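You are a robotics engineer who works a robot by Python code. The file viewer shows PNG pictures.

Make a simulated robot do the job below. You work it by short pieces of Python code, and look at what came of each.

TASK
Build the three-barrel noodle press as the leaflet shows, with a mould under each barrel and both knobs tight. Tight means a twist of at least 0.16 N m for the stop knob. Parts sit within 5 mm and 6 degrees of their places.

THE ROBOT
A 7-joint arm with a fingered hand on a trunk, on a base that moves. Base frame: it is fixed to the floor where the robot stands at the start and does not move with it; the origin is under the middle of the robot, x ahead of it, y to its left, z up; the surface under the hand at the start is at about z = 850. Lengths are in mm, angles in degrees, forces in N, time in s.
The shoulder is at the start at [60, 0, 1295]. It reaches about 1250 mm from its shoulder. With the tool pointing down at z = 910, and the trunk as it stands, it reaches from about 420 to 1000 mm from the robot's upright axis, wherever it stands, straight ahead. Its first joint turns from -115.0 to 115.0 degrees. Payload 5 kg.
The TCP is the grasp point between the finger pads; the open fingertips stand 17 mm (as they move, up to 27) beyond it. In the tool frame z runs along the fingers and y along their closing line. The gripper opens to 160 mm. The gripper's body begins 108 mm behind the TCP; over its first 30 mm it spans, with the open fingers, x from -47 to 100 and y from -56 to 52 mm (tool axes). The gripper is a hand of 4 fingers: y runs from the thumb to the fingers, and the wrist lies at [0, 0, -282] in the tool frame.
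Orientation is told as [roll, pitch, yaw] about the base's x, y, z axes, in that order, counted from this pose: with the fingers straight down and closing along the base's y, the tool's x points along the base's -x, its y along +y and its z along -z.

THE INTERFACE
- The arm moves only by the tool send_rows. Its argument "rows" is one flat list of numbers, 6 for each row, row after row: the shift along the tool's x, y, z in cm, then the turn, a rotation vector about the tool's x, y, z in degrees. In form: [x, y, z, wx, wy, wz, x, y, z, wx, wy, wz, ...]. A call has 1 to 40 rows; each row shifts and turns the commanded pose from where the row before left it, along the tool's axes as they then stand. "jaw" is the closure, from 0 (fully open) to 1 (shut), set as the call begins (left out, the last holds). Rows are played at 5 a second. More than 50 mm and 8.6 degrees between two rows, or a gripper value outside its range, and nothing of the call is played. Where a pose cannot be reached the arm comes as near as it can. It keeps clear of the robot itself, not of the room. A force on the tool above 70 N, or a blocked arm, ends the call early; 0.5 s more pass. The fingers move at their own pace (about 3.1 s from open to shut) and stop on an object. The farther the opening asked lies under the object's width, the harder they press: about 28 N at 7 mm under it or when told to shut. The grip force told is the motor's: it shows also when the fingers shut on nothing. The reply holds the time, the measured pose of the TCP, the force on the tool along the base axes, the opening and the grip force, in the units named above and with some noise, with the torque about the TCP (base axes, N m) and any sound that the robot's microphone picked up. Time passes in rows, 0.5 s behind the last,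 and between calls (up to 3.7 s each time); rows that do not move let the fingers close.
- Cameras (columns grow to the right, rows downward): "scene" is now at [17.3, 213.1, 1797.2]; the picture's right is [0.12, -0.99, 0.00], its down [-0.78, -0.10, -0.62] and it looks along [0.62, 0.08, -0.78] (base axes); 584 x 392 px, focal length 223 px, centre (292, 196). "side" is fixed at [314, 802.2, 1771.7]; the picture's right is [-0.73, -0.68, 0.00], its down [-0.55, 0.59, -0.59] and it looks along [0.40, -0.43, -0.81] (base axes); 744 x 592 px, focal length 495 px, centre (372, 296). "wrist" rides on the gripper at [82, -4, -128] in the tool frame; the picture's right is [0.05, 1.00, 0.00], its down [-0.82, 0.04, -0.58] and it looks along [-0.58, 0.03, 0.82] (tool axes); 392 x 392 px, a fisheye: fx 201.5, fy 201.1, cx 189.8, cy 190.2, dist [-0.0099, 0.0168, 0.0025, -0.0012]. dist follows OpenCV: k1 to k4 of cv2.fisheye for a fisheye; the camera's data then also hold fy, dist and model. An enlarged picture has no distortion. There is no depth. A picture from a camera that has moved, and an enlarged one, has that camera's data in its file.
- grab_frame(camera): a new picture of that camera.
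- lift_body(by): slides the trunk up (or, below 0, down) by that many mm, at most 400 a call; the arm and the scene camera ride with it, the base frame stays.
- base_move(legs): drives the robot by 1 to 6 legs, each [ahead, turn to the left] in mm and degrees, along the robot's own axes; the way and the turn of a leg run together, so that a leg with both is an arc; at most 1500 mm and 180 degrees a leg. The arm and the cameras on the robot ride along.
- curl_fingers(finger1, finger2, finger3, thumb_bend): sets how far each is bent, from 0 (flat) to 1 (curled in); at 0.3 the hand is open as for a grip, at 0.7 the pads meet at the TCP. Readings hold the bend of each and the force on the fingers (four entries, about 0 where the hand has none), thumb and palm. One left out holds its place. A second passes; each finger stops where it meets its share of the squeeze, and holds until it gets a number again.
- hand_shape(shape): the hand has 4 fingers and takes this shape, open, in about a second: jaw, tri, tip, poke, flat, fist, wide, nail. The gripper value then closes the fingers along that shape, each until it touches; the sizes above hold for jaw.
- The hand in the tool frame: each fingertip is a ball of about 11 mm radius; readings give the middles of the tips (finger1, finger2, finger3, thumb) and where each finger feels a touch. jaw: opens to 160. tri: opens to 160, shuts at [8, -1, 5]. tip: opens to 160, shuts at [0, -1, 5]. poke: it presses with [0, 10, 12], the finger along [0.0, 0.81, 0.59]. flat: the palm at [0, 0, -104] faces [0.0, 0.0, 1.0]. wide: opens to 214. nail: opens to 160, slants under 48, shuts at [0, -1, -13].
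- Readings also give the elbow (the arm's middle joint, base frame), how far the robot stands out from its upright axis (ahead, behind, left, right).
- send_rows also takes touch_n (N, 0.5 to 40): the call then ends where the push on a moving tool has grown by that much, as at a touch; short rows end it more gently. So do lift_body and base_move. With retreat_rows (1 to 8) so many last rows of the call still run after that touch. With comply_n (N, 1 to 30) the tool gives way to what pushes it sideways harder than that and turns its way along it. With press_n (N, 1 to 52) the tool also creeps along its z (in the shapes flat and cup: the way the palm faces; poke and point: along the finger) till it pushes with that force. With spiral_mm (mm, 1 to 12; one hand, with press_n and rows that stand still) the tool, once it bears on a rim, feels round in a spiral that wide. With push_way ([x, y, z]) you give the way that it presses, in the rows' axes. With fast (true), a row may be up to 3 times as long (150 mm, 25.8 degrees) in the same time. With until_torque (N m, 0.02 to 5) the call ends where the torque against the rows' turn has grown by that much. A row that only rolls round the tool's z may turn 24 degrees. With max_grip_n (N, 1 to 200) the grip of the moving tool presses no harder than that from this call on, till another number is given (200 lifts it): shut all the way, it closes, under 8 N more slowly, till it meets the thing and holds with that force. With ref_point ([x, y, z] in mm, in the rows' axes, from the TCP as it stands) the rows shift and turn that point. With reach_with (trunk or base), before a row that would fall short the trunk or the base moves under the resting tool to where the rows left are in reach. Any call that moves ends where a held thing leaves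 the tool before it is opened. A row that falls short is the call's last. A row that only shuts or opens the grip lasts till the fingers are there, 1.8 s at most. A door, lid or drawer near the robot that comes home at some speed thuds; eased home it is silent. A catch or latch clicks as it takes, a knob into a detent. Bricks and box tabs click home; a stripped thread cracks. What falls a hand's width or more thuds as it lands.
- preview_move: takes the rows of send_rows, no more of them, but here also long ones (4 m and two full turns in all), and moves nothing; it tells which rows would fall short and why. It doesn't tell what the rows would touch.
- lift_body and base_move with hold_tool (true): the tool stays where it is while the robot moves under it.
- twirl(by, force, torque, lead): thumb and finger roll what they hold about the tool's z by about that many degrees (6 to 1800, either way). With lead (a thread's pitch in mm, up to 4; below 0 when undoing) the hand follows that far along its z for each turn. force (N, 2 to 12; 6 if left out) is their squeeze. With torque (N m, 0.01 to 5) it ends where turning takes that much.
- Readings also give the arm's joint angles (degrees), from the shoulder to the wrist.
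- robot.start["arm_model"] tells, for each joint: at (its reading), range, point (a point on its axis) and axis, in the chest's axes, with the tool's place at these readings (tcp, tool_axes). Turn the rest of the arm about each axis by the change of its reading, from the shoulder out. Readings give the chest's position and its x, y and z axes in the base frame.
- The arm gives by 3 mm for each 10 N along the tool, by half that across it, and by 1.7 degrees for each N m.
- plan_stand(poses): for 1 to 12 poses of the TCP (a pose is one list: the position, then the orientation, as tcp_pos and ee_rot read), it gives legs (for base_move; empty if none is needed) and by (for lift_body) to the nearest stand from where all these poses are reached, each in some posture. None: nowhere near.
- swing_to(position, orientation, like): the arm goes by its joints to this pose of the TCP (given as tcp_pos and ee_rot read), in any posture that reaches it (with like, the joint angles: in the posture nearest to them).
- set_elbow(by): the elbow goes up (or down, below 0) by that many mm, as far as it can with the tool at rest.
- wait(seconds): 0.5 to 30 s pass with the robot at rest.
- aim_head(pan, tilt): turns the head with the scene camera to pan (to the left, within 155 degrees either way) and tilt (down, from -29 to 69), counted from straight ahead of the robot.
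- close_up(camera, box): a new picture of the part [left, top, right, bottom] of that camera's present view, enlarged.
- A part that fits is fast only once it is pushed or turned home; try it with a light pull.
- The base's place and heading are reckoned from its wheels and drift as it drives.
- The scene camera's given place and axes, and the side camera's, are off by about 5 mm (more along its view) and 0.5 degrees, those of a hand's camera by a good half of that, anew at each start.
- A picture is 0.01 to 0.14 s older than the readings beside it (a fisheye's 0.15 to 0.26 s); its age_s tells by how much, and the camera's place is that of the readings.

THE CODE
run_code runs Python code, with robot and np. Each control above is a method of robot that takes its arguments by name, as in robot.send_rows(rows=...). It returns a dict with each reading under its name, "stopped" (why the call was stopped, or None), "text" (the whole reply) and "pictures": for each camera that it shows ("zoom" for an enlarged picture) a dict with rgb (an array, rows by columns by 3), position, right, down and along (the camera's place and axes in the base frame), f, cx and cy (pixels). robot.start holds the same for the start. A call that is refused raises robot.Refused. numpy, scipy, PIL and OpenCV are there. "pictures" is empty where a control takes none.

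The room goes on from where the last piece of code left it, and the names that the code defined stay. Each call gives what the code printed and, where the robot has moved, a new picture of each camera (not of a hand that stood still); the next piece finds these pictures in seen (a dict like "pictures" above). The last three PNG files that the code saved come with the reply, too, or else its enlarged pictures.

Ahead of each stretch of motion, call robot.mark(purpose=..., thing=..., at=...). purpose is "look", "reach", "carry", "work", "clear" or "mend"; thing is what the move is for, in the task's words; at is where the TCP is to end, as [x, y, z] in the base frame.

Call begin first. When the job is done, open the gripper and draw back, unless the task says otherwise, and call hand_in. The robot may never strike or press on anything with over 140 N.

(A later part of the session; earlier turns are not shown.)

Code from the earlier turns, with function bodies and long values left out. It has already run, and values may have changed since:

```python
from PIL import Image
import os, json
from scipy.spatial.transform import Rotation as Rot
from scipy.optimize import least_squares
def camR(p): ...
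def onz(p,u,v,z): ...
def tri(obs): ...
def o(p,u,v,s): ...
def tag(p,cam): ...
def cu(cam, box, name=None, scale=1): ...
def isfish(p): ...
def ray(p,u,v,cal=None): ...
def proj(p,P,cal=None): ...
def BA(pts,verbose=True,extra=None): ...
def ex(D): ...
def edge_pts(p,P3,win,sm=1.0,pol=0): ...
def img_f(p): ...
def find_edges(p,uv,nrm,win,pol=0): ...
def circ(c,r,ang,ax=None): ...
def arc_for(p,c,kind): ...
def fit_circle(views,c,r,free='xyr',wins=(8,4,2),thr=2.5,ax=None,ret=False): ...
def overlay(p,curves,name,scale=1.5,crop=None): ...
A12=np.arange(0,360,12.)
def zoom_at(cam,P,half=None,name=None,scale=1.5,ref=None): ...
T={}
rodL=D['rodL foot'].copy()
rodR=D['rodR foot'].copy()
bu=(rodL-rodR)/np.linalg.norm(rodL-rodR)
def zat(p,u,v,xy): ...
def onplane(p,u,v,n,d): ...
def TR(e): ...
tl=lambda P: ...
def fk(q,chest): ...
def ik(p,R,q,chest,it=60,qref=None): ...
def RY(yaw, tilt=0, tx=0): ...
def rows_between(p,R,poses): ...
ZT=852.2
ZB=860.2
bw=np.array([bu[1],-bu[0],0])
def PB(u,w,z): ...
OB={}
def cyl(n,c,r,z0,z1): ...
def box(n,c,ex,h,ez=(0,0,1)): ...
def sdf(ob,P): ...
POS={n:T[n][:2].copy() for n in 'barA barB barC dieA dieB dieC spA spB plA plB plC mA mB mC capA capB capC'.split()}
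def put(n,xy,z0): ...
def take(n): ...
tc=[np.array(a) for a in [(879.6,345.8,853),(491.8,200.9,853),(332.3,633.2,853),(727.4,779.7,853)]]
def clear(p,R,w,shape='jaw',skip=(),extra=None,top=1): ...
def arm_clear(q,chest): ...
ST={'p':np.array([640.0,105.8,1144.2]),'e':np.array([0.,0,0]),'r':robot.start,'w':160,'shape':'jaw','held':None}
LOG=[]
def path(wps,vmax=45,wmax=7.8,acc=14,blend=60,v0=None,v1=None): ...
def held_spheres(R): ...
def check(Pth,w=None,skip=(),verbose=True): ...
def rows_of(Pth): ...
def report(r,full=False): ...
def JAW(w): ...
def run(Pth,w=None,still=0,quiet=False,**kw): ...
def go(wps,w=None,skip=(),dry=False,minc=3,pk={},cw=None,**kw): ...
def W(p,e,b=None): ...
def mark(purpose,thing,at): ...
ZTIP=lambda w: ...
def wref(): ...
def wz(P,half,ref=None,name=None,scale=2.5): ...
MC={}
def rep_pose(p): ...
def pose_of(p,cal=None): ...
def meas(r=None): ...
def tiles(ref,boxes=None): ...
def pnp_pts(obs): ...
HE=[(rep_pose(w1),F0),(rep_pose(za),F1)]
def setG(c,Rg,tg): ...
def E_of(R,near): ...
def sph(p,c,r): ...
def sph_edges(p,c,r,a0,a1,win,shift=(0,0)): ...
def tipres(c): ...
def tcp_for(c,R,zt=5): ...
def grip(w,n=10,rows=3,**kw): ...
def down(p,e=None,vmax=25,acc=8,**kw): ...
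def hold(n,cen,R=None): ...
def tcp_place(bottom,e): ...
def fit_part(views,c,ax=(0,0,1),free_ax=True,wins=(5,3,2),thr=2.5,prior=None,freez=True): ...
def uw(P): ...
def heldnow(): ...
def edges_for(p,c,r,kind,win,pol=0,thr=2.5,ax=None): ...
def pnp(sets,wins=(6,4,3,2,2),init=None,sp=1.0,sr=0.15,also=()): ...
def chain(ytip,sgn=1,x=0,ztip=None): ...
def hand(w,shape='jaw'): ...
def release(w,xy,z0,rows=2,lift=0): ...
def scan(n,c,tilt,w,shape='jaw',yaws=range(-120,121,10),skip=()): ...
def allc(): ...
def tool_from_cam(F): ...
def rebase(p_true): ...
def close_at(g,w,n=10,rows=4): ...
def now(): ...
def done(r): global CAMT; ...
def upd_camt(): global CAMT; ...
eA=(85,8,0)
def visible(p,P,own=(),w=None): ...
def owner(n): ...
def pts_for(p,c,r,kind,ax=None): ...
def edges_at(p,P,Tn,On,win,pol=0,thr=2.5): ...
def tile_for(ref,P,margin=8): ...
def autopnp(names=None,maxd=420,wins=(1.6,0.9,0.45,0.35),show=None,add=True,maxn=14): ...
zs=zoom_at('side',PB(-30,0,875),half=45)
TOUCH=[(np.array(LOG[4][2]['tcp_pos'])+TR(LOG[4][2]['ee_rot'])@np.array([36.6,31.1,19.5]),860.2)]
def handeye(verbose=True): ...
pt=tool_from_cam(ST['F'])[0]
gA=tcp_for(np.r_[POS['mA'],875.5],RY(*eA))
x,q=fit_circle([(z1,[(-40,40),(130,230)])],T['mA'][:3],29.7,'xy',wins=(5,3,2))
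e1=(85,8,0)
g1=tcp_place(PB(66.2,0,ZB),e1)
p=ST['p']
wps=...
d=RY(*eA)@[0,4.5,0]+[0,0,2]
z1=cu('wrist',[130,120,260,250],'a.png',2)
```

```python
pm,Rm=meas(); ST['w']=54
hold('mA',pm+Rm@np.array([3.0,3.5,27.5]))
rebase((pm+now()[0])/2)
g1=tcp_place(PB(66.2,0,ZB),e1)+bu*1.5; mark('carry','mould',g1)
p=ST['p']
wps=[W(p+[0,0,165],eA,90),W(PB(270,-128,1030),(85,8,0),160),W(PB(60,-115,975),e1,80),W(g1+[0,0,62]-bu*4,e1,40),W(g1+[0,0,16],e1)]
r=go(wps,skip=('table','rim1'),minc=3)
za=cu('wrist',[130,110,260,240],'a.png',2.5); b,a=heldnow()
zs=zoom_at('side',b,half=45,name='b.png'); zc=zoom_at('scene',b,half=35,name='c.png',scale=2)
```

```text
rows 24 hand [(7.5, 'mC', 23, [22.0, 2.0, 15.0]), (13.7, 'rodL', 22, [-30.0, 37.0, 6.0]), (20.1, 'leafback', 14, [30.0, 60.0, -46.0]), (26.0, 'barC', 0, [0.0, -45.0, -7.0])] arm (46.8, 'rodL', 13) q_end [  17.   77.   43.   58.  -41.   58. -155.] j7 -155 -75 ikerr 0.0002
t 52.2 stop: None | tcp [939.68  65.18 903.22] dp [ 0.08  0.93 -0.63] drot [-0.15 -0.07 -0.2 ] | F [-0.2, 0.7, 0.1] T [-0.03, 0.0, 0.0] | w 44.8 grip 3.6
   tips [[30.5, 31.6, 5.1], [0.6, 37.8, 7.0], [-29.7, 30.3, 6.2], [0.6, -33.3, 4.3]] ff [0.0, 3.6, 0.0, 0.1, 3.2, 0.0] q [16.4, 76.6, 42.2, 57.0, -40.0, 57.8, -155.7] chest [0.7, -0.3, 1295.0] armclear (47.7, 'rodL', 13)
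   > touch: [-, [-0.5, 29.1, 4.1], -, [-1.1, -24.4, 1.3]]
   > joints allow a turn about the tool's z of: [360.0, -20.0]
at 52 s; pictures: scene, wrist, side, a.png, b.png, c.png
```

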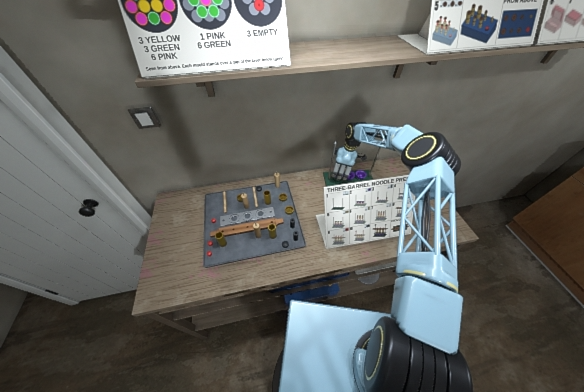

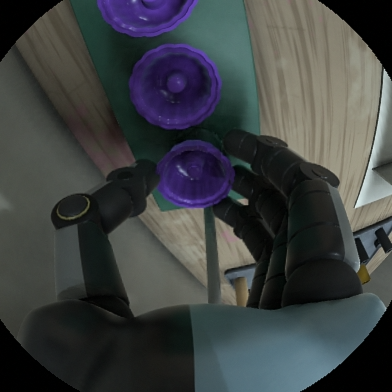

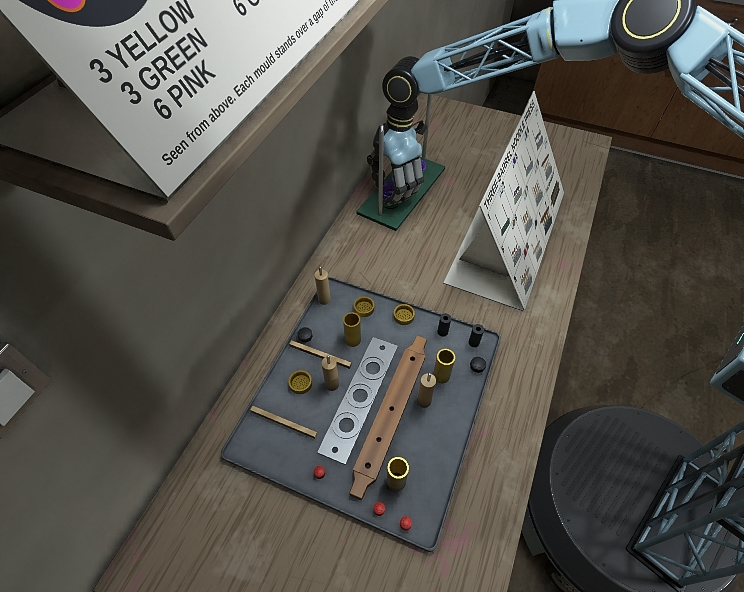

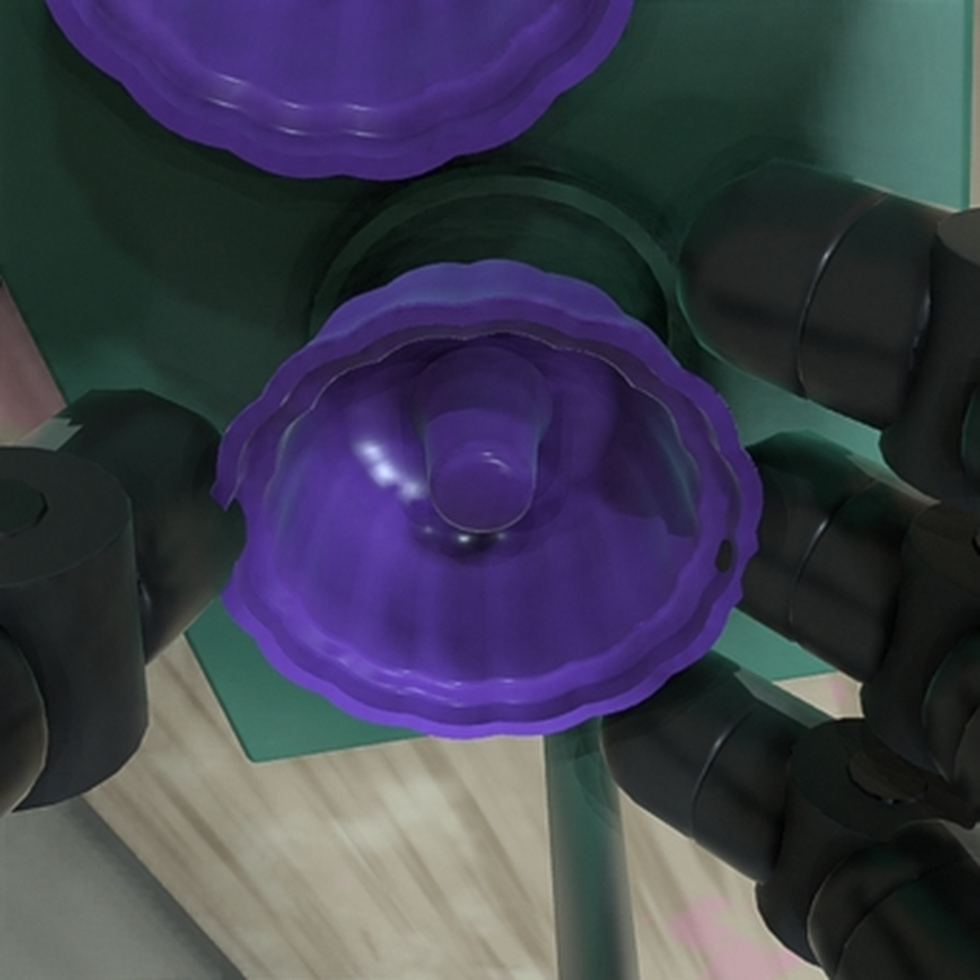

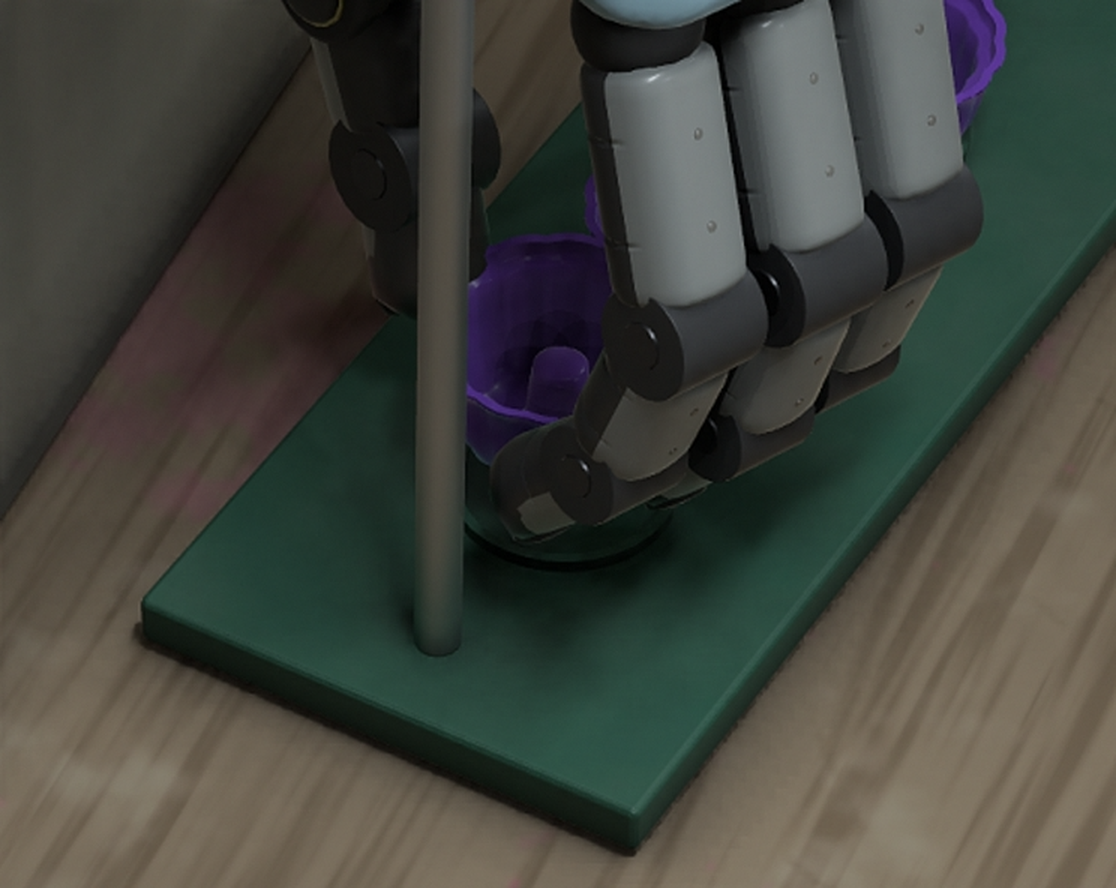

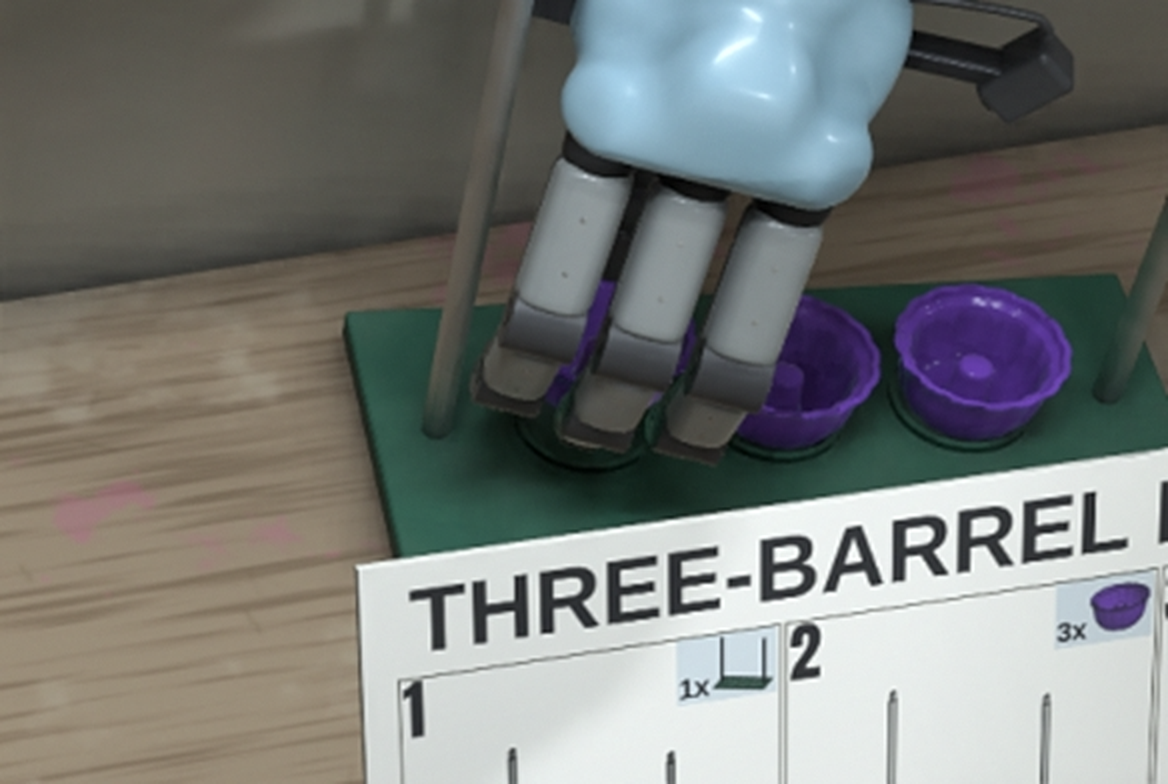

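```python
X_,e_=tri([o(za,482,492,2.5),o(zs,559,365,1.5)]); print('held peg',uw(X_),e_)
zs0=zoom_at('side',PB(-30,0,875),half=45)
zb=cu('wrist',[120,35,230,145]); zr=zoom_at('scene',PB(-66,0,880),half=25)
c,ax=fit_part([(zb,27.1,29.7,'all'),(zc,27.1,29.7,[(0,170)])],PB(-1,0.5,861),wins=(4,3,2)); print('mid',uw(c))
c2_,ax=fit_part([(zr,27.1,29.7,'all')],PB(-68,0.5,860.2),wins=(4,3,2),freez=False); print('right by scene, z fixed',uw(c2_))
overlay(zb,[circ(c+[0,0,27.1],29.7,A12)],'a.png',2)
c,ax=fit_part([(za,27.1,29.7,[(-45,45),(125,235)]),(zs,27.1,29.7,[(150,200)])],X_-[0,0,18.5],wins=(3,2,2)); print('held',uw(c),uw(b))
overlay(za,[circ(c+ax*27.1,29.7,A12,ax),circ(c,18.5,A12,ax),circ(PB(66.2,0,863.3),22.2,A12),circ(PB(66.2,0,863.3),24.4,A12)],'b.png',2)
```

```text
held peg [ 66.13   1.3  894.91] [0.8, 0.8]
part [949.26  -2.53 862.35] tilt [3.24 1.91] med 0.64 65 105 sd [0.36 0.35 0.29 0.73 0.84]
mid [ -1.47  -0.76 862.35]
part [964.38 -67.41 860.2 ] tilt [-0.4  -0.09] med 0.35 90 90 sd [0.29 0.34 0.   0.46 0.63]
right by scene, z fixed [-68.07   1.07 860.2 ]
part [937.08  64.71 876.65] tilt [ 0.44 -0.89] med 0.62 61 83 sd [0.33 0.25 0.24 0.74 0.34]
held [ 66.85   0.74 876.65] [ 68.53   0.29 875.56]
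at 52 s; pictures: a.png, b.png
```

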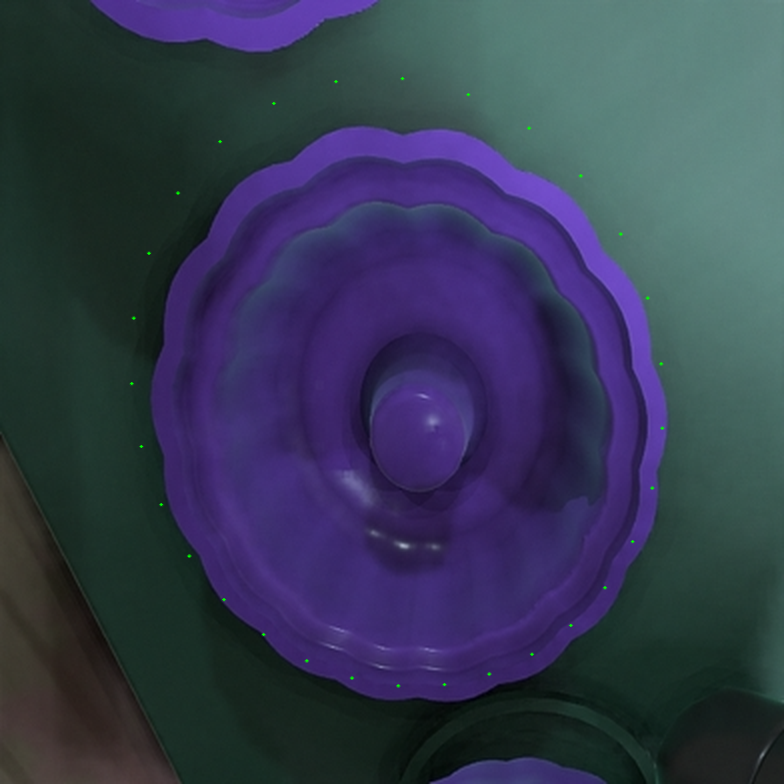

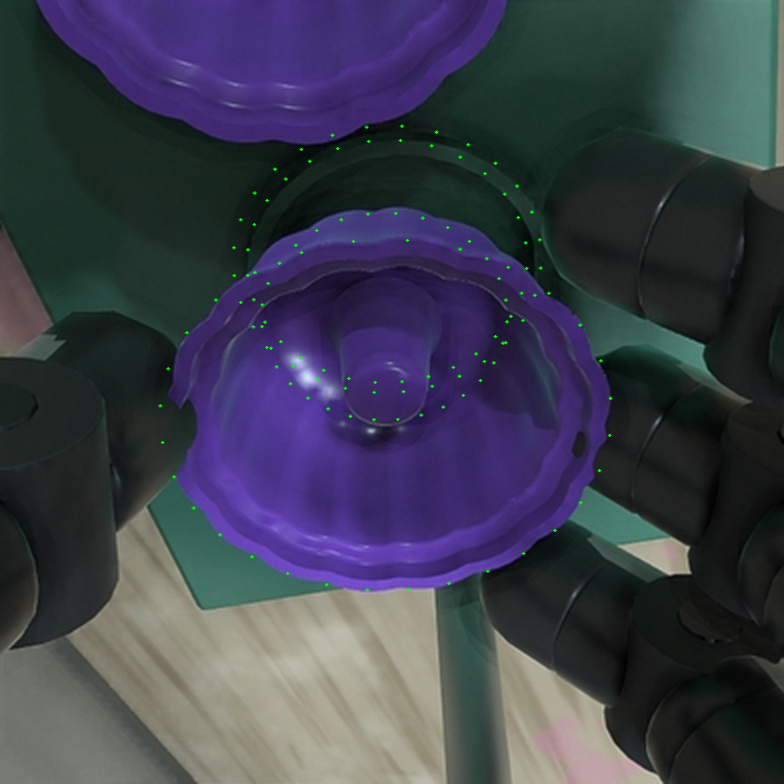

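```python
d=-bw*0.5
mark('carry','mould',ST['p']+d-[0,0,16])
r=run(path([W(ST['p']+d+[0,0,-5],ST['e'],3),W(ST['p']+d+[0,0,-15.8],ST['e'])],vmax=6,acc=5))
put('mA',PB(66.2,0,0),ZB); put('mB',PB(-68,.5,0),ZB); put('mC',PB(-1,0,0),ZB); MC.pop('mA.o',None)
for t in (35,):
    for n in ('spA','spB'): scan(n,np.r_[POS[n],ZT+46],t,38,yaws=range(-120,121,10))
    scan('rodR',np.r_[rodR[:2],ZB+46],t,30,yaws=range(-20,81,10)); scan('rodL',np.r_[rodL[:2],ZB+46],t,30,yaws=range(-60,61,10))
```

```text
t 53.4 stop: None | tcp [938.55  65.8  887.42] dp [-0.56  1.65 -0.63] drot [-0.05  0.02 -0.08] | F [-0.6, 1.4, 1.4] T [0.02, 0.03, 0.0] | w 43.4 grip 2.5
   tips [[29.9, 28.7, 6.1], [0.6, 37.8, 7.0], [-29.9, 28.9, 5.7], [-0.1, -32.2, 4.6]] ff [0.1, 4.3, 0.1, 0.0, 4.1, 0.0] q [16.3, 77.6, 41.8, 56.9, -40.3, 56.8, -155.7] chest [0.8, -0.3, 1295.1] armclear (38.4, 'rodL', 13)
   > touch: [-, [0.2, 30.3, 4.0], -, [-1.2, -23.4, 1.1]]
   > joints allow a turn about the tool's z of: [360.0, -20.0]
spA 35 jaw -120:7barB -110:7barB -100:12 -90:15 -80:10 -70:-5plBpin -60:-2plBpin -50:1spB -40:3spB -30:5barB -20:-4barB -10:-10barB 0:-7barB 10:5barB 20:14 30:20 40:10 50:-1spB 60:-13spB 70:-15spB 80:-25leaf 90:-24leaf 100:-39leaf 110:-48leaf 120:-29leaf 
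spB 35 jaw -120:-13spA -110:-15spA -100:-14spA -90:-2spA -80:0spA -70:3spA -60:-1barB -50:-6barB -40:-5barB -30:4barB -20:4knB -10:0knB 0:-1knB 10:-1knB 20:1knB 30:5knB 40:10 50:8rim1 60:7rim1 70:7rim1 80:2leaf 90:-10leaf 100:-16leaf 110:-22leaf 120:-18leaf 
rodR 35 jaw -20:-13mB -10:-10mB 0:-10mB 10:-7mB 20:-1mB 30:4mB 40:4mB 50:4mB 60:6mB 70:10 80:11 
rodL 35 jaw -60:15 -50:12 -40:10 -30:7mA -20:5mA -10:5mA 0:5mA 10:5mA 20:5mA 30:5mA 40:5mA 50:7mA 60:8
at 53 s; pictures: scene, wrist, side
```

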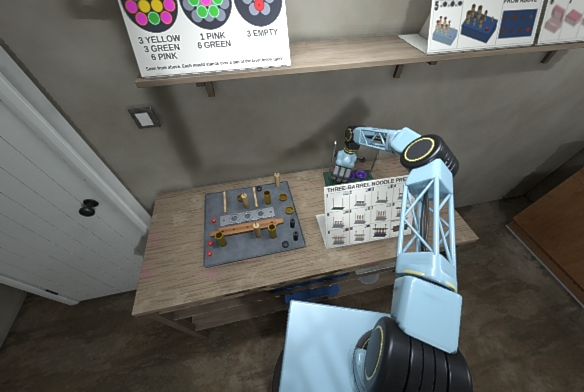

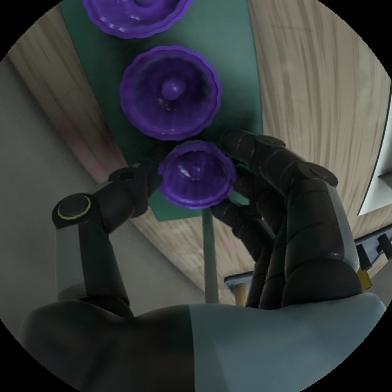

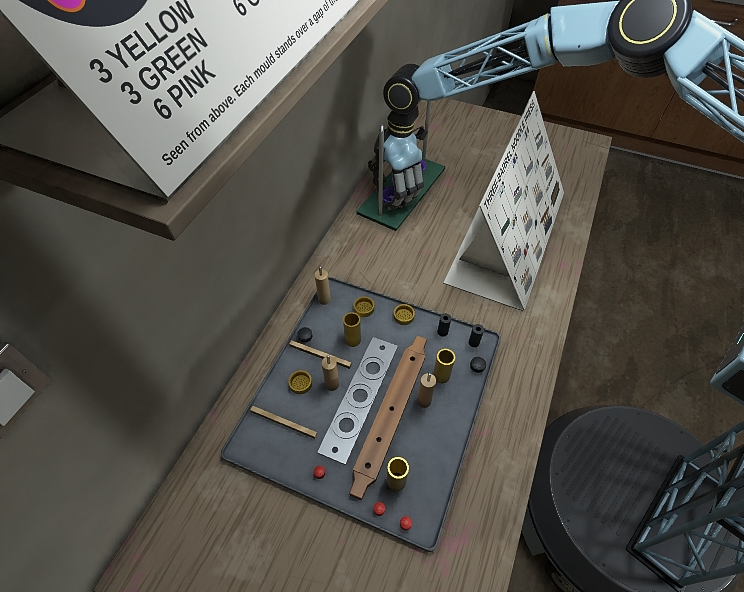

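```python
mark('clear','mould',ST['p']+[0,0,60])
release(68,PB(66.2,0,0),ZB,rows=2)
rebase((meas()[0]+now()[0])/2)
eS=(44,35,0); gS=tcp_for(np.r_[POS['spB'],ZT+46],RY(*eS))
p=ST['p']; mark('reach','spacer',gS)
wps=[W(p+[0,0,75],e1,35),W(PB(62,-122,990),(82,8,0),80),W(PB(300,-135,1020),(66,14,0),130),W(gS+[10,20,125],(46,33,0),70),W(gS+[0,0,32],eS)]
Pth=path(wps); print(check(Pth,68,skip=('base','table')))
r=run(Pth[:5],quiet=True) if False else None
```

```text
rows 18 hand [(-9.9, 'leaf', 11, [88.0, -4.0, -140.0]), (0.6, 'mA', 0, [0.0, 44.0, 6.0]), (12.0, 'rodL', 1, [-38.0, 14.0, -120.0]), (14.4, 'leafback', 8, [30.0, 64.0, -56.0])] arm (43.6, 'rodL', 13) q_end [-20.  43.   3. 142. -17. -40. -96.] j7 -155 -89 ikerr 0.0
(-9.9, 43.6)
at 55 s; pictures: scene, wrist, side
```

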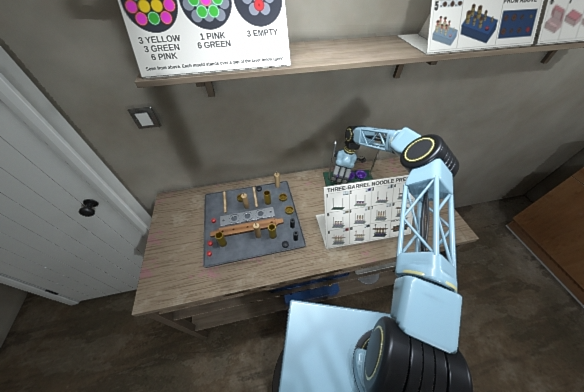

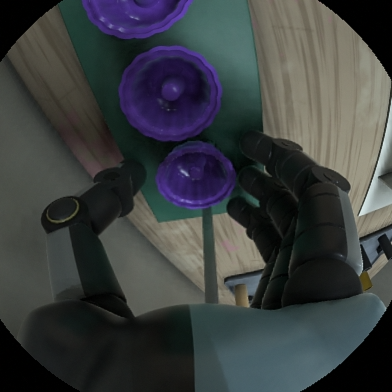

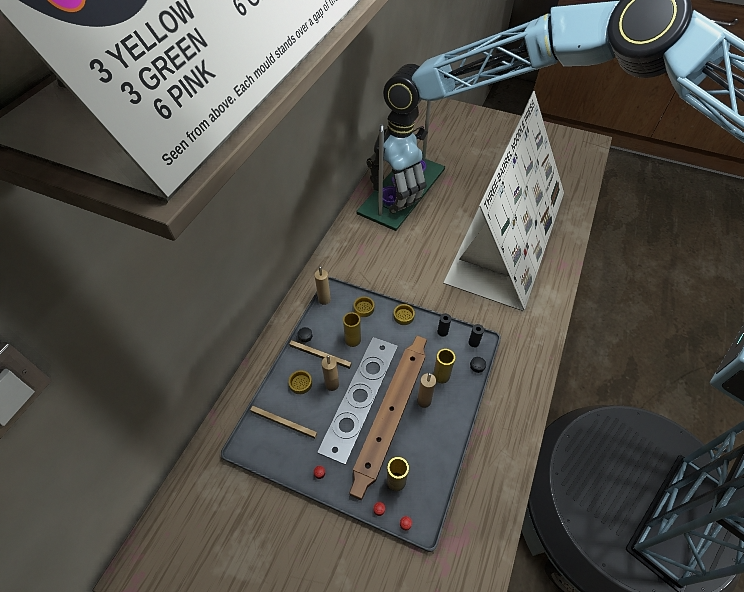

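```python
wps=[W(p+[0,0,75],e1,35),W(PB(62,-122,990),(82,8,0),80),W(PB(340,-140,1035),(62,12,0),130),W(gS+[15,55,150],(44,30,0),70),W(gS+[0,0,60],eS,30),W(gS+[0,0,34],eS)]
r=go(wps,skip=('base','table','mA'),minc=6,cw=68)
pt,Rt=autopnp(show='a.png',wins=(2.5,1.5,.8,.45,.35))
```

```text
rows 20 hand [(12.0, 'rodL', 0, [-38.0, 14.0, -120.0]), (14.8, 'leafback', 6, [30.0, 64.0, -56.0]), (20.8, 'leaf', 11, [88.0, -4.0, -140.0]), (28.4, 'spB', 19, [30.0, 44.0, 6.0])] arm (43.4, 'rodL', 13) q_end [-28.  43.  -6. 142. -22. -41. -87.] j7 -155 -78 ikerr 0.0
t 59.7 stop: None | tcp [517.3  256.7  935.61] dp [-3.7   0.05 -0.69] drot [-0.19  0.14  0.02] | F [0.1, -0.1, -0.5] T [0.05, 0.02, 0.02] | w 67.9 grip 0.0
   tips [[29.8, 43.8, 5.8], [-0.8, 44.9, 6.6], [-30.3, 44.0, 6.8], [-0.1, -47.1, 4.0]] ff [0.0, 0.0, 0.0, 0.1, 0.0, 0.0] q [-20.0, 43.0, 2.7, 142.3, -17.4, -39.2, -96.0] chest [0.7, -0.2, 1294.6] armclear (174.2, 'leaf', 11)
   > joints allow a turn about the tool's z of: [300.0, -160.0]
autopnp ['spB', 'spA', 'beam.bar hR', 'plate.pl holeR', 'plate.h-1', 'barA', 'dieA'] 
  adj [ 0.43  0.75 -1.68 -0.05  0.06  0.09] med 0.13 874 876 tool [517.56 254.5  935.19] vs cam [-1.33 -0.51  1.38] vs cmd [-3.45 -2.16 -1.1 ] e [43.94 34.86 -0.29]
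at 60 s; pictures: scene, wrist, side, a.png
```

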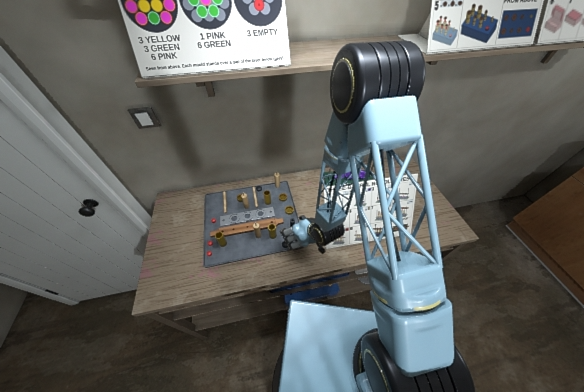

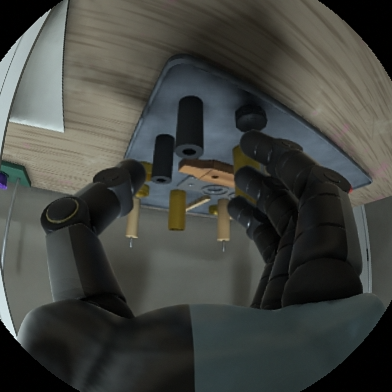

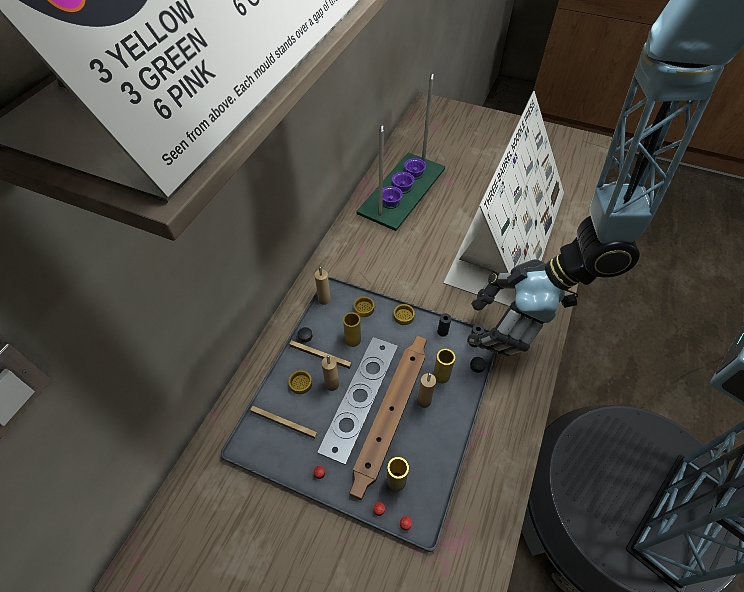

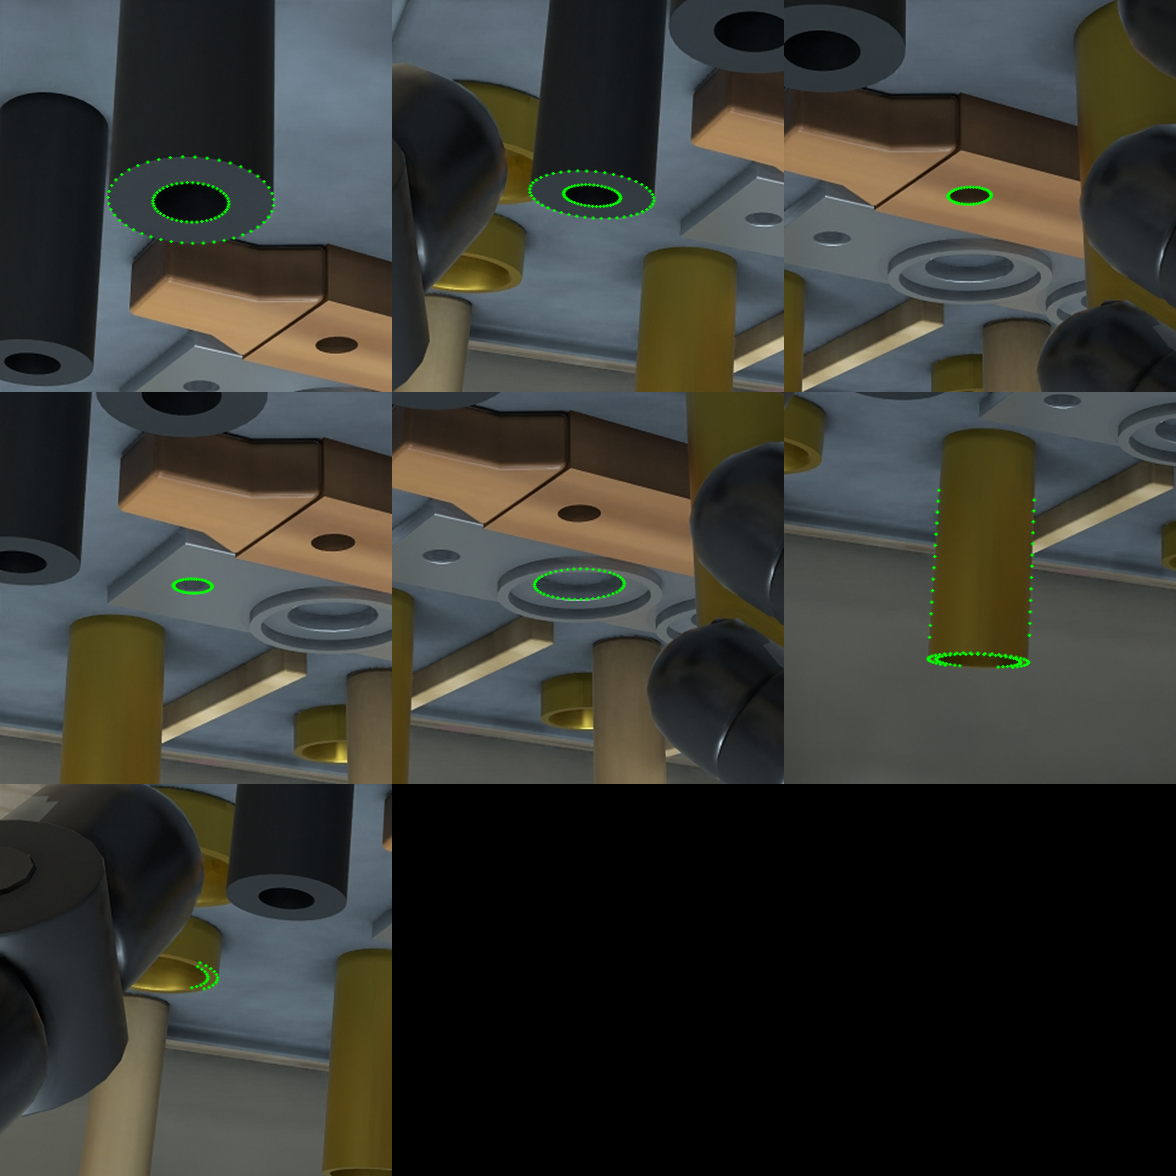

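```python
upd_camt(); setG(*handeye()); pt=tool_from_cam(ST['F'])[0]; print(pt,meas()[0],now()[0])
rebase(pt*0.5+0.25*(meas()[0]+now()[0]))
gS=tcp_for(np.r_[POS['spB'],ZT+46],RY(*eS))
Pth=path([W(gS+[0,0,20],eS,8),W(gS,eS)],vmax=10,acc=6,v1=3); check(Pth,46,skip=('spB',))
r=run(Pth,w=38,still=1)
pt,Rt=autopnp(wins=(1.5,.8,.45,.35)); print(gS)
```

```text
CAMT [  81.07   -4.54 -127.8 ] [1.19 0.92 0.77] 13
X [-1.04 -0.67  2.59 -0.15  0.31 -0.1 ] G [-2.14  1.75 -1.91  0.05  0.13 -0.17] 
 sd [0.27 0.37 0.47 0.06 0.07 0.07 0.34 0.41 0.48 0.04 0.05 0.05] 
 [[ 0.57 -0.61 -0.21  0.01 -0.15 -0.09]
 [-0.59  0.37  0.06 -0.05 -0.02  0.08]
 [-0.12 -1.02  0.02 -0.15  0.24  0.01]
 [-0.26  0.84  0.21  0.03 -0.03 -0.07]
 [ 0.04 -0.51  0.74 -0.05 -0.09  0.14]
 [ 0.48  0.41 -1.1   0.08  0.01  0.01]] [0.16]
[517.99 255.25 935.07] [516.91 256.36 935.36] [518.47 255.66 933.97]
rows 5 hand [(7.9, 'rim1', 4, [30.0, 33.0, 6.0]), (15.0, 'knB', 3, [30.0, 33.0, 6.0])] arm (156.7, 'leaf', 11) q_end [-21.  48.   2. 141. -16. -43. -97.] j7 -97 -96 ikerr 0.0
t 61.4 stop: None | tcp [523.74 258.67 902.64] dp [2.73 2.02 0.35] drot [-0.2   0.16  0.01] | F [-0.1, -0.1, 0.3] T [0.02, -0.01, -0.01] | w 38.0 grip 0.2
   tips [[29.7, 30.7, 5.3], [-0.1, 30.6, 7.4], [-29.2, 30.1, 6.1], [-0.8, -31.4, 3.4]] ff [0.0, 0.1, 0.0, 0.1, 0.0, 0.0] q [-20.4, 47.9, 2.0, 140.1, -17.1, -41.8, -96.7] chest [0.7, -0.1, 1294.6] armclear (153.1, 'leaf', 11)
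   > joints allow a turn about the tool's z of: [270.0, -160.0]
autopnp ['spB', 'spA', 'plate.pl holeR', 'dieA', 'barA'] 
  adj [-1.24 -0.44 -0.89 -0.1  -0.03 -0.03] med 0.12 697 702 tool [523.55 256.25 901.7 ] vs cam [ 0.35 -1.55  0.16] vs cmd [ 2.55 -0.41 -0.59] e [43.98 34.79 -0.11]
[521.01 256.66 902.3 ]
at 61 s; pictures: scene, wrist, side, 195_zoom.png, 196_zoom.png, 197_zoom.png
```

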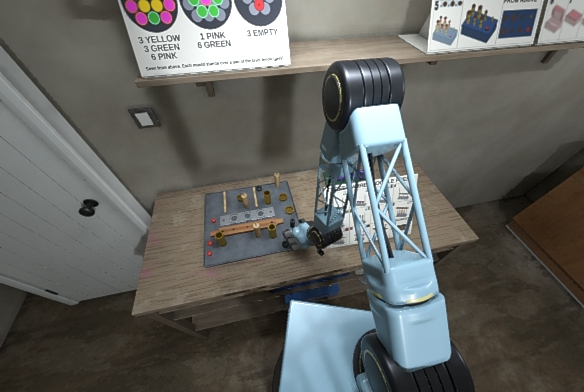

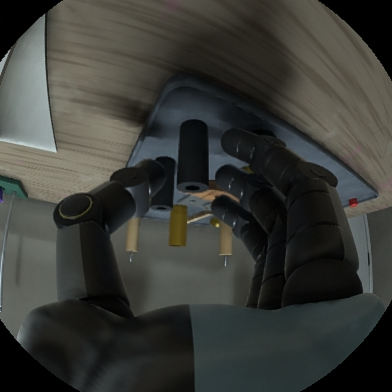

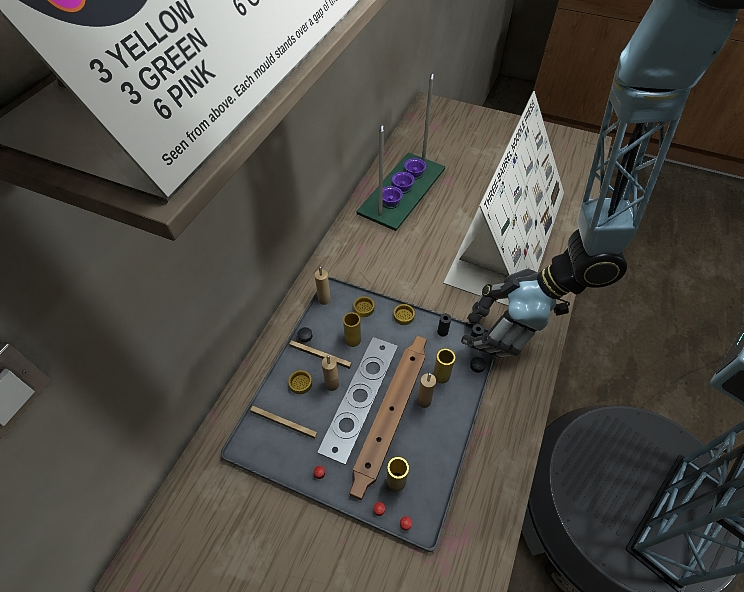

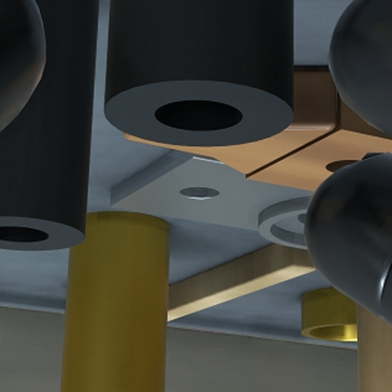

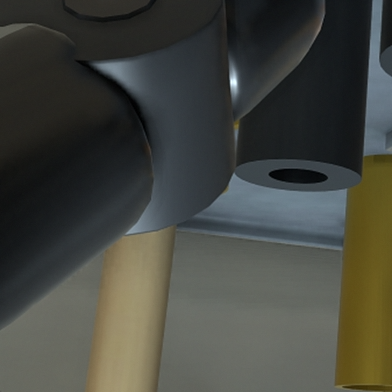

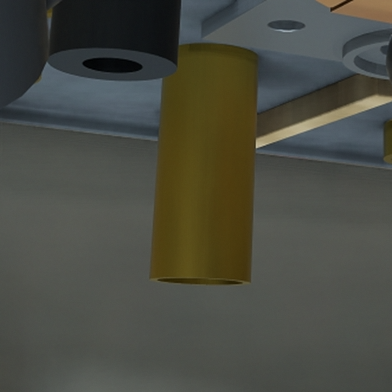

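```python
rebase(pt*0.6+0.2*(meas()[0]+now()[0]))
r=close_at(gS,12,7,rows=5)
def tiltof(ax): return np.degrees(np.array([ax@bu,ax@bw]))
def fit_cyl(views,c,ax,r,wins=(5,3,2),thr=2.0,sz=3.0,sa=10):
    """views: (pic,'c',dz,r,kind[,pol]) or (pic,'s',dz0,dz1,r[,sides])"""
    ax=np.array(ax,float); x=np.r_[c,np.degrees(ax[:2]/ax[2])]; x0=x.copy()
    A=lambda x:(lambda v:v/np.linalg.norm(v))(np.r_[np.radians(x[3:5]),1])
    def geom(v,x):
        p=v[0]; a=A(x)
        if v[1]=='c':
            cc=x[:3]+a*v[2]; ang=arc_for(p,x0[:3]+ax*v[2],v[4]); return circ(cc,v[3],ang,a),circ(cc,v[3],ang+.5,a),circ(cc,v[3]+.5,ang,a)
        t=pose_of(p)[1]-x[:3]; t=t-a*(t@a); L=np.linalg.norm(t); e1=t/L; e2=np.cross(a,e1); co=v[4]/L; si=np.sqrt(1-co*co); Ps=[];Os=[]
        for s in (v[5] if len(v)>5 else (1,-1)):
            u=e1*co+s*si*e2; P=x[:3]+u*v[4]+np.linspace(v[2],v[3],30)[:,None]*a; Ps.append(P); Os.append(P+u*.5)
        P=np.concatenate(Ps); return P,P+a*.5,np.concatenate(Os)
    for win in wins:
        E=[]
        for v in views:
            p=v[0]; P,Tn,On=geom(v,x); uv=proj(p,P); t=proj(p,Tn)-uv; n=np.c_[t[:,1],-t[:,0]]; n/=np.linalg.norm(n,axis=1)[:,None]; n*=np.sign((n*(proj(p,On)-uv)).sum(1))[:,None]
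            e,st=find_edges(p,uv,n,win,v[5] if v[1]=='c' and len(v)>5 else 0); m=st>thr; E.append((v,m,n[m],e[m]))
        def f(x): return np.concatenate([((proj(v[0],geom(v,x)[0][m])-e)*n).sum(1) if m.sum() else np.zeros(0) for v,m,n,e in E])
        def g(x):
            r_=f(x); return np.r_[np.sign(r_)*np.sqrt(np.log1p((r_/.6)**2))*.6,(x[3:]-x0[3:])/sa,(x[2]-x0[2])/sz]
        s=least_squares(g,x); x=s.x
    res=f(x); sd=np.sqrt(np.diag(np.linalg.inv(s.jac.T@s.jac)))
    print('cyl',x[:3],'uw',uw(x[:3]),'tilt(u,w)',tiltof(A(x)),'med',np.median(abs(res)).round(2),(abs(res)<1).sum(),len(res),[int(m.sum()) for v,m,n,e in E],'sd',sd)
    ST['fitpts']=[(v[0],geom(v,x)[0]) for v in views]
    return x[:3],A(x)
def showfit(p,name,scale=2,extra=[]): overlay(p,[P[::2] for q,P in ST['fitpts'] if q is p]+list(extra),name,scale)
za=cu('wrist',[145,110,235,200])
c,ax=fit_cyl([(za,'c',55,12,[(-60,60),(130,230)]),(za,'c',55,5.5,'all'),(za,'s',2,35,12),(za,'c',0,12,[(-60,60)])],np.r_[POS['spB'],ZT],[0,0,1],12,wins=(8,4,2)); showfit(za,'a.png',2.5)
pn,Rn=now(); print('in tool',(c-pn)@Rn,Rn.T@ax,'expected',(np.r_[POS['spB'],ZT]-gS)@RY(*eS),RY(*eS)[2])
```

```text
t 62.8 stop: None | tcp [520.84 258.58 902.45] dp [-0.17  1.93  0.15] drot [-0.2   0.16  0.01] | F [0.6, -0.3, -0.5] T [-0.03, 0.01, 0.02] | w 17.7 grip 7.4
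   tips [[30.5, 15.8, 4.8], [0.3, 21.2, 7.5], [-29.7, 17.3, 4.6], [-0.1, -19.9, 3.6]] ff [0.0, 4.5, 0.0, 0.1, 4.3, 0.0] q [-20.6, 47.8, 1.9, 140.4, -16.9, -42.1, -96.8] chest [0.7, -0.2, 1294.6] armclear (155.4, 'leaf', 11)
   > mean force: [0.11, -0.04, 0.29]
   > touch: [-, [-0.1, 13.2, 6.1], -, [0.4, -8.9, 4.7]]
   > joints allow a turn about the tool's z of: [270.0, -160.0]
cyl [522.72 258.99 852.9 ] uw [ 340.06 -366.4   852.9 ] tilt(u,w) [ 2.68 -1.33] med 0.18 224 257 [75, 90, 51, 41] sd [0.11 0.11 0.07 0.08 0.09]
in tool [25.84 -0.8  41.24] [-0.57  0.05 -0.82] expected [26.38 -0.5  42.68] [-0.57  0.   -0.82]
at 63 s; pictures: scene, wrist, side, a.png
```

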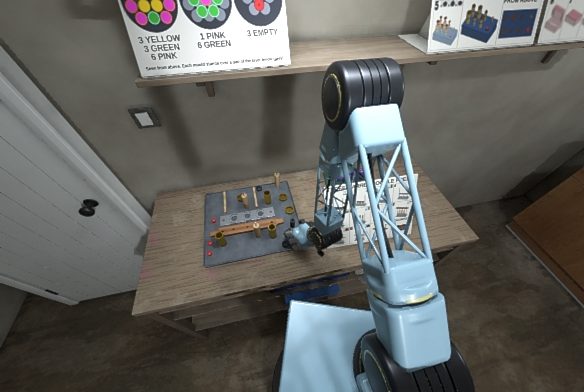

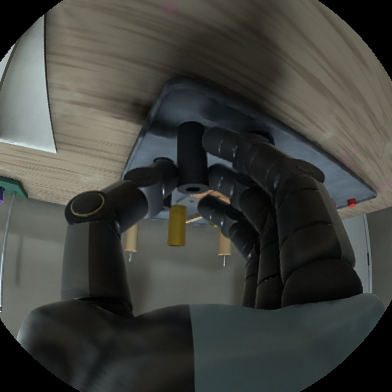

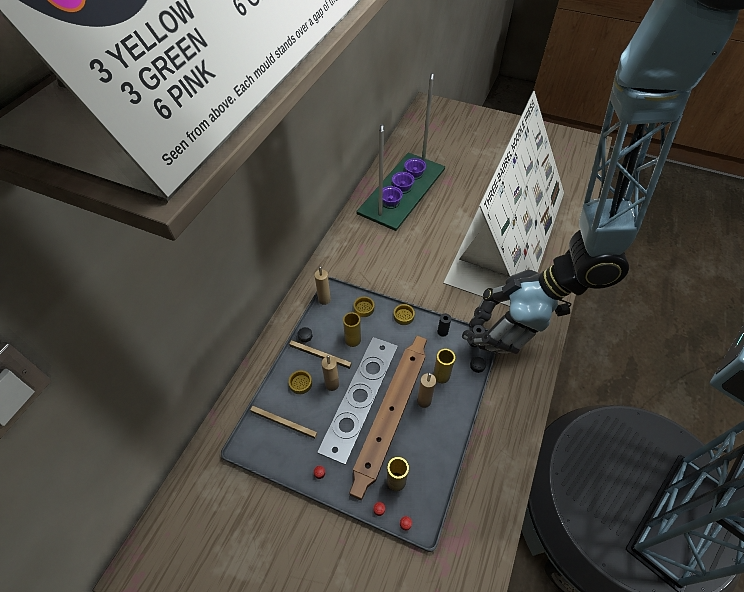

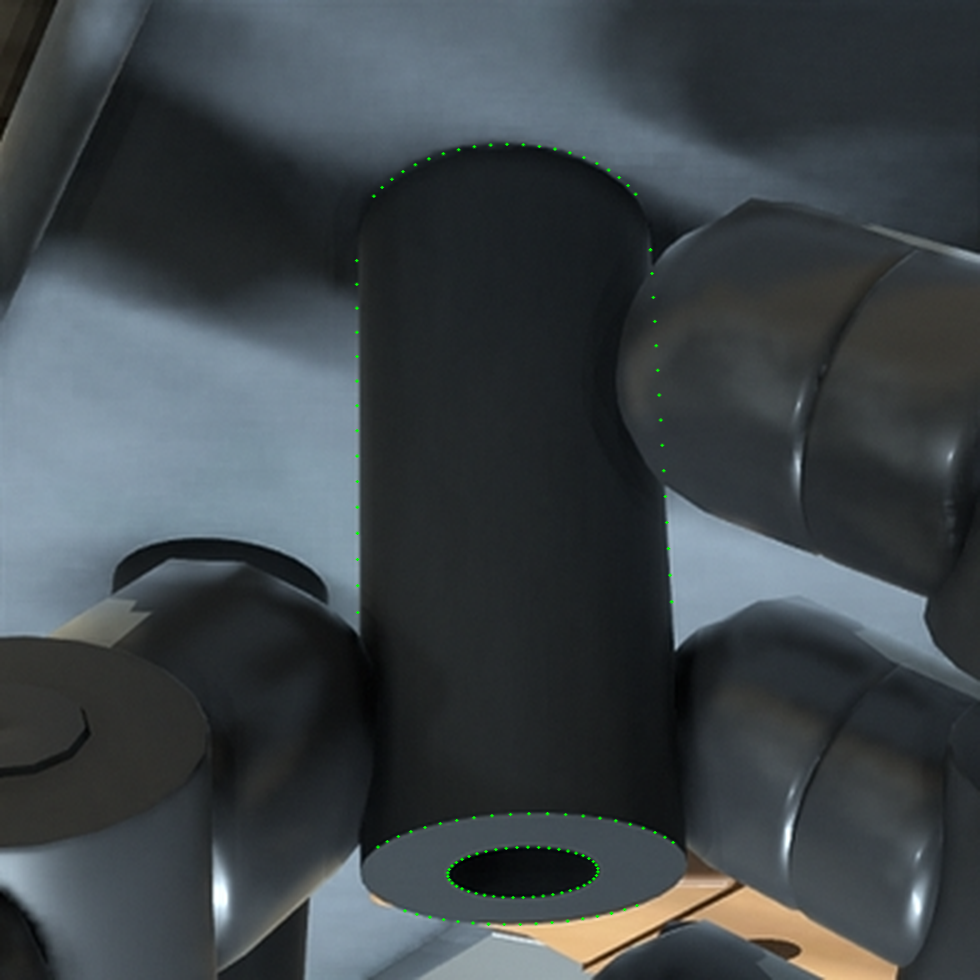

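```python
def sethold(c,ax,pose=None):
    pn,Rn=pose or now(); ST['hb']=(c-pn)@Rn; ST['hax']=Rn.T@ax
def upright(e):
    """orientation near e that makes the held axis vertical"""
    R=RY(*e); a=R@ST['hax']; k=np.cross(a,[0,0,1.]); Rc=Rot.from_rotvec(k/np.linalg.norm(k)*np.arcsin(np.linalg.norm(k))).as_matrix()
    return E_of(Rc@R,e)
hold('spB',np.r_[POS['spB'],ZT]); sethold(c,ax); ST['w']=18
eR=upright((62,35,0)); print(eR)
gR=tcp_place(np.r_[rodR[:2],1128+9],eR); print(gR)
mark('carry','spacer',gR-[0,0,277])
p=ST['p']
wps=[W(p+[0,0,90],eS,40),W(p+[25,10,305],(46,35,0),110),W(gR+[-30,15,20],eR,40),W(gR,eR)]
r=go(wps,skip=('table',),minc=6,pk=dict(v1=4))
r=robot.wait(seconds=0.5); done(r); report(r)
```

```text
[59.83 34.98 -3.78]
[ 973.86 -120.18 1185.57]
rows 22 hand [(7.2, 'rodR', 21, [22.0, -4.0, 34.0]), (13.3, 'rim1', 0, [30.0, 19.0, 6.0]), (34.5, 'rim0', 1, [23.0, -3.0, 33.0]), (38.4, 'leaf', 1, [0.0, -64.0, -57.0])] arm (39.5, 'shelf', 13) q_end [  43.   80.   87.   53.  -50.   75. -144.] j7 -144 -53 ikerr 0.0002
t 68.4 stop: None | tcp [ 973.84 -117.86 1184.67] dp [-0.01  2.32 -0.9 ] drot [0.12 0.02 0.05] | F [-0.2, -0.1, 0.5] T [-0.02, 0.0, -0.02] | w 17.0 grip 7.4
   tips [[30.1, 15.4, 5.2], [0.1, 21.3, 5.9], [-30.6, 15.2, 3.7], [0.4, -19.9, 3.6]] ff [0.1, 4.6, 0.0, 0.0, 4.5, 0.1] q [16.9, 57.2, -1.4, 51.9, -141.4, -71.5, -1.7] chest [-1.2, -0.2, 1294.3] armclear (34.3, 'shelf', 11)
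   > touch: [-, [0.6, 11.8, 6.7], -, [-0.4, -10.1, 4.7]]
   > joints allow a turn about the tool's z of: [180.0, -180.0]
t 68.9 stop: None | tcp [ 973.84 -117.76 1184.67] dp [-0.01  2.42 -0.9 ] drot [ 0.04 -0.13 -0.17] | F [0.4, -0.5, 0.1] T [0.01, 0.03, 0.06] | w 17.0 grip 6.6
   tips [[30.1, 15.4, 5.2], [0.1, 21.3, 5.9], [-30.6, 15.2, 3.7], [0.4, -19.9, 3.6]] ff [0.0, 4.5, 0.0, 0.0, 4.5, 0.0] q [16.9, 57.1, -1.4, 52.0, -141.4, -71.4, -1.8] chest [-1.0, -0.1, 1294.3] armclear (33.6, 'shelf', 11)
   > mean force: [-0.19, -0.05, -0.31]
   > touch: [-, [0.2, 12.1, 5.9], -, [0.1, -10.2, 4.0]]
at 69 s; pictures: scene, wrist, side
```

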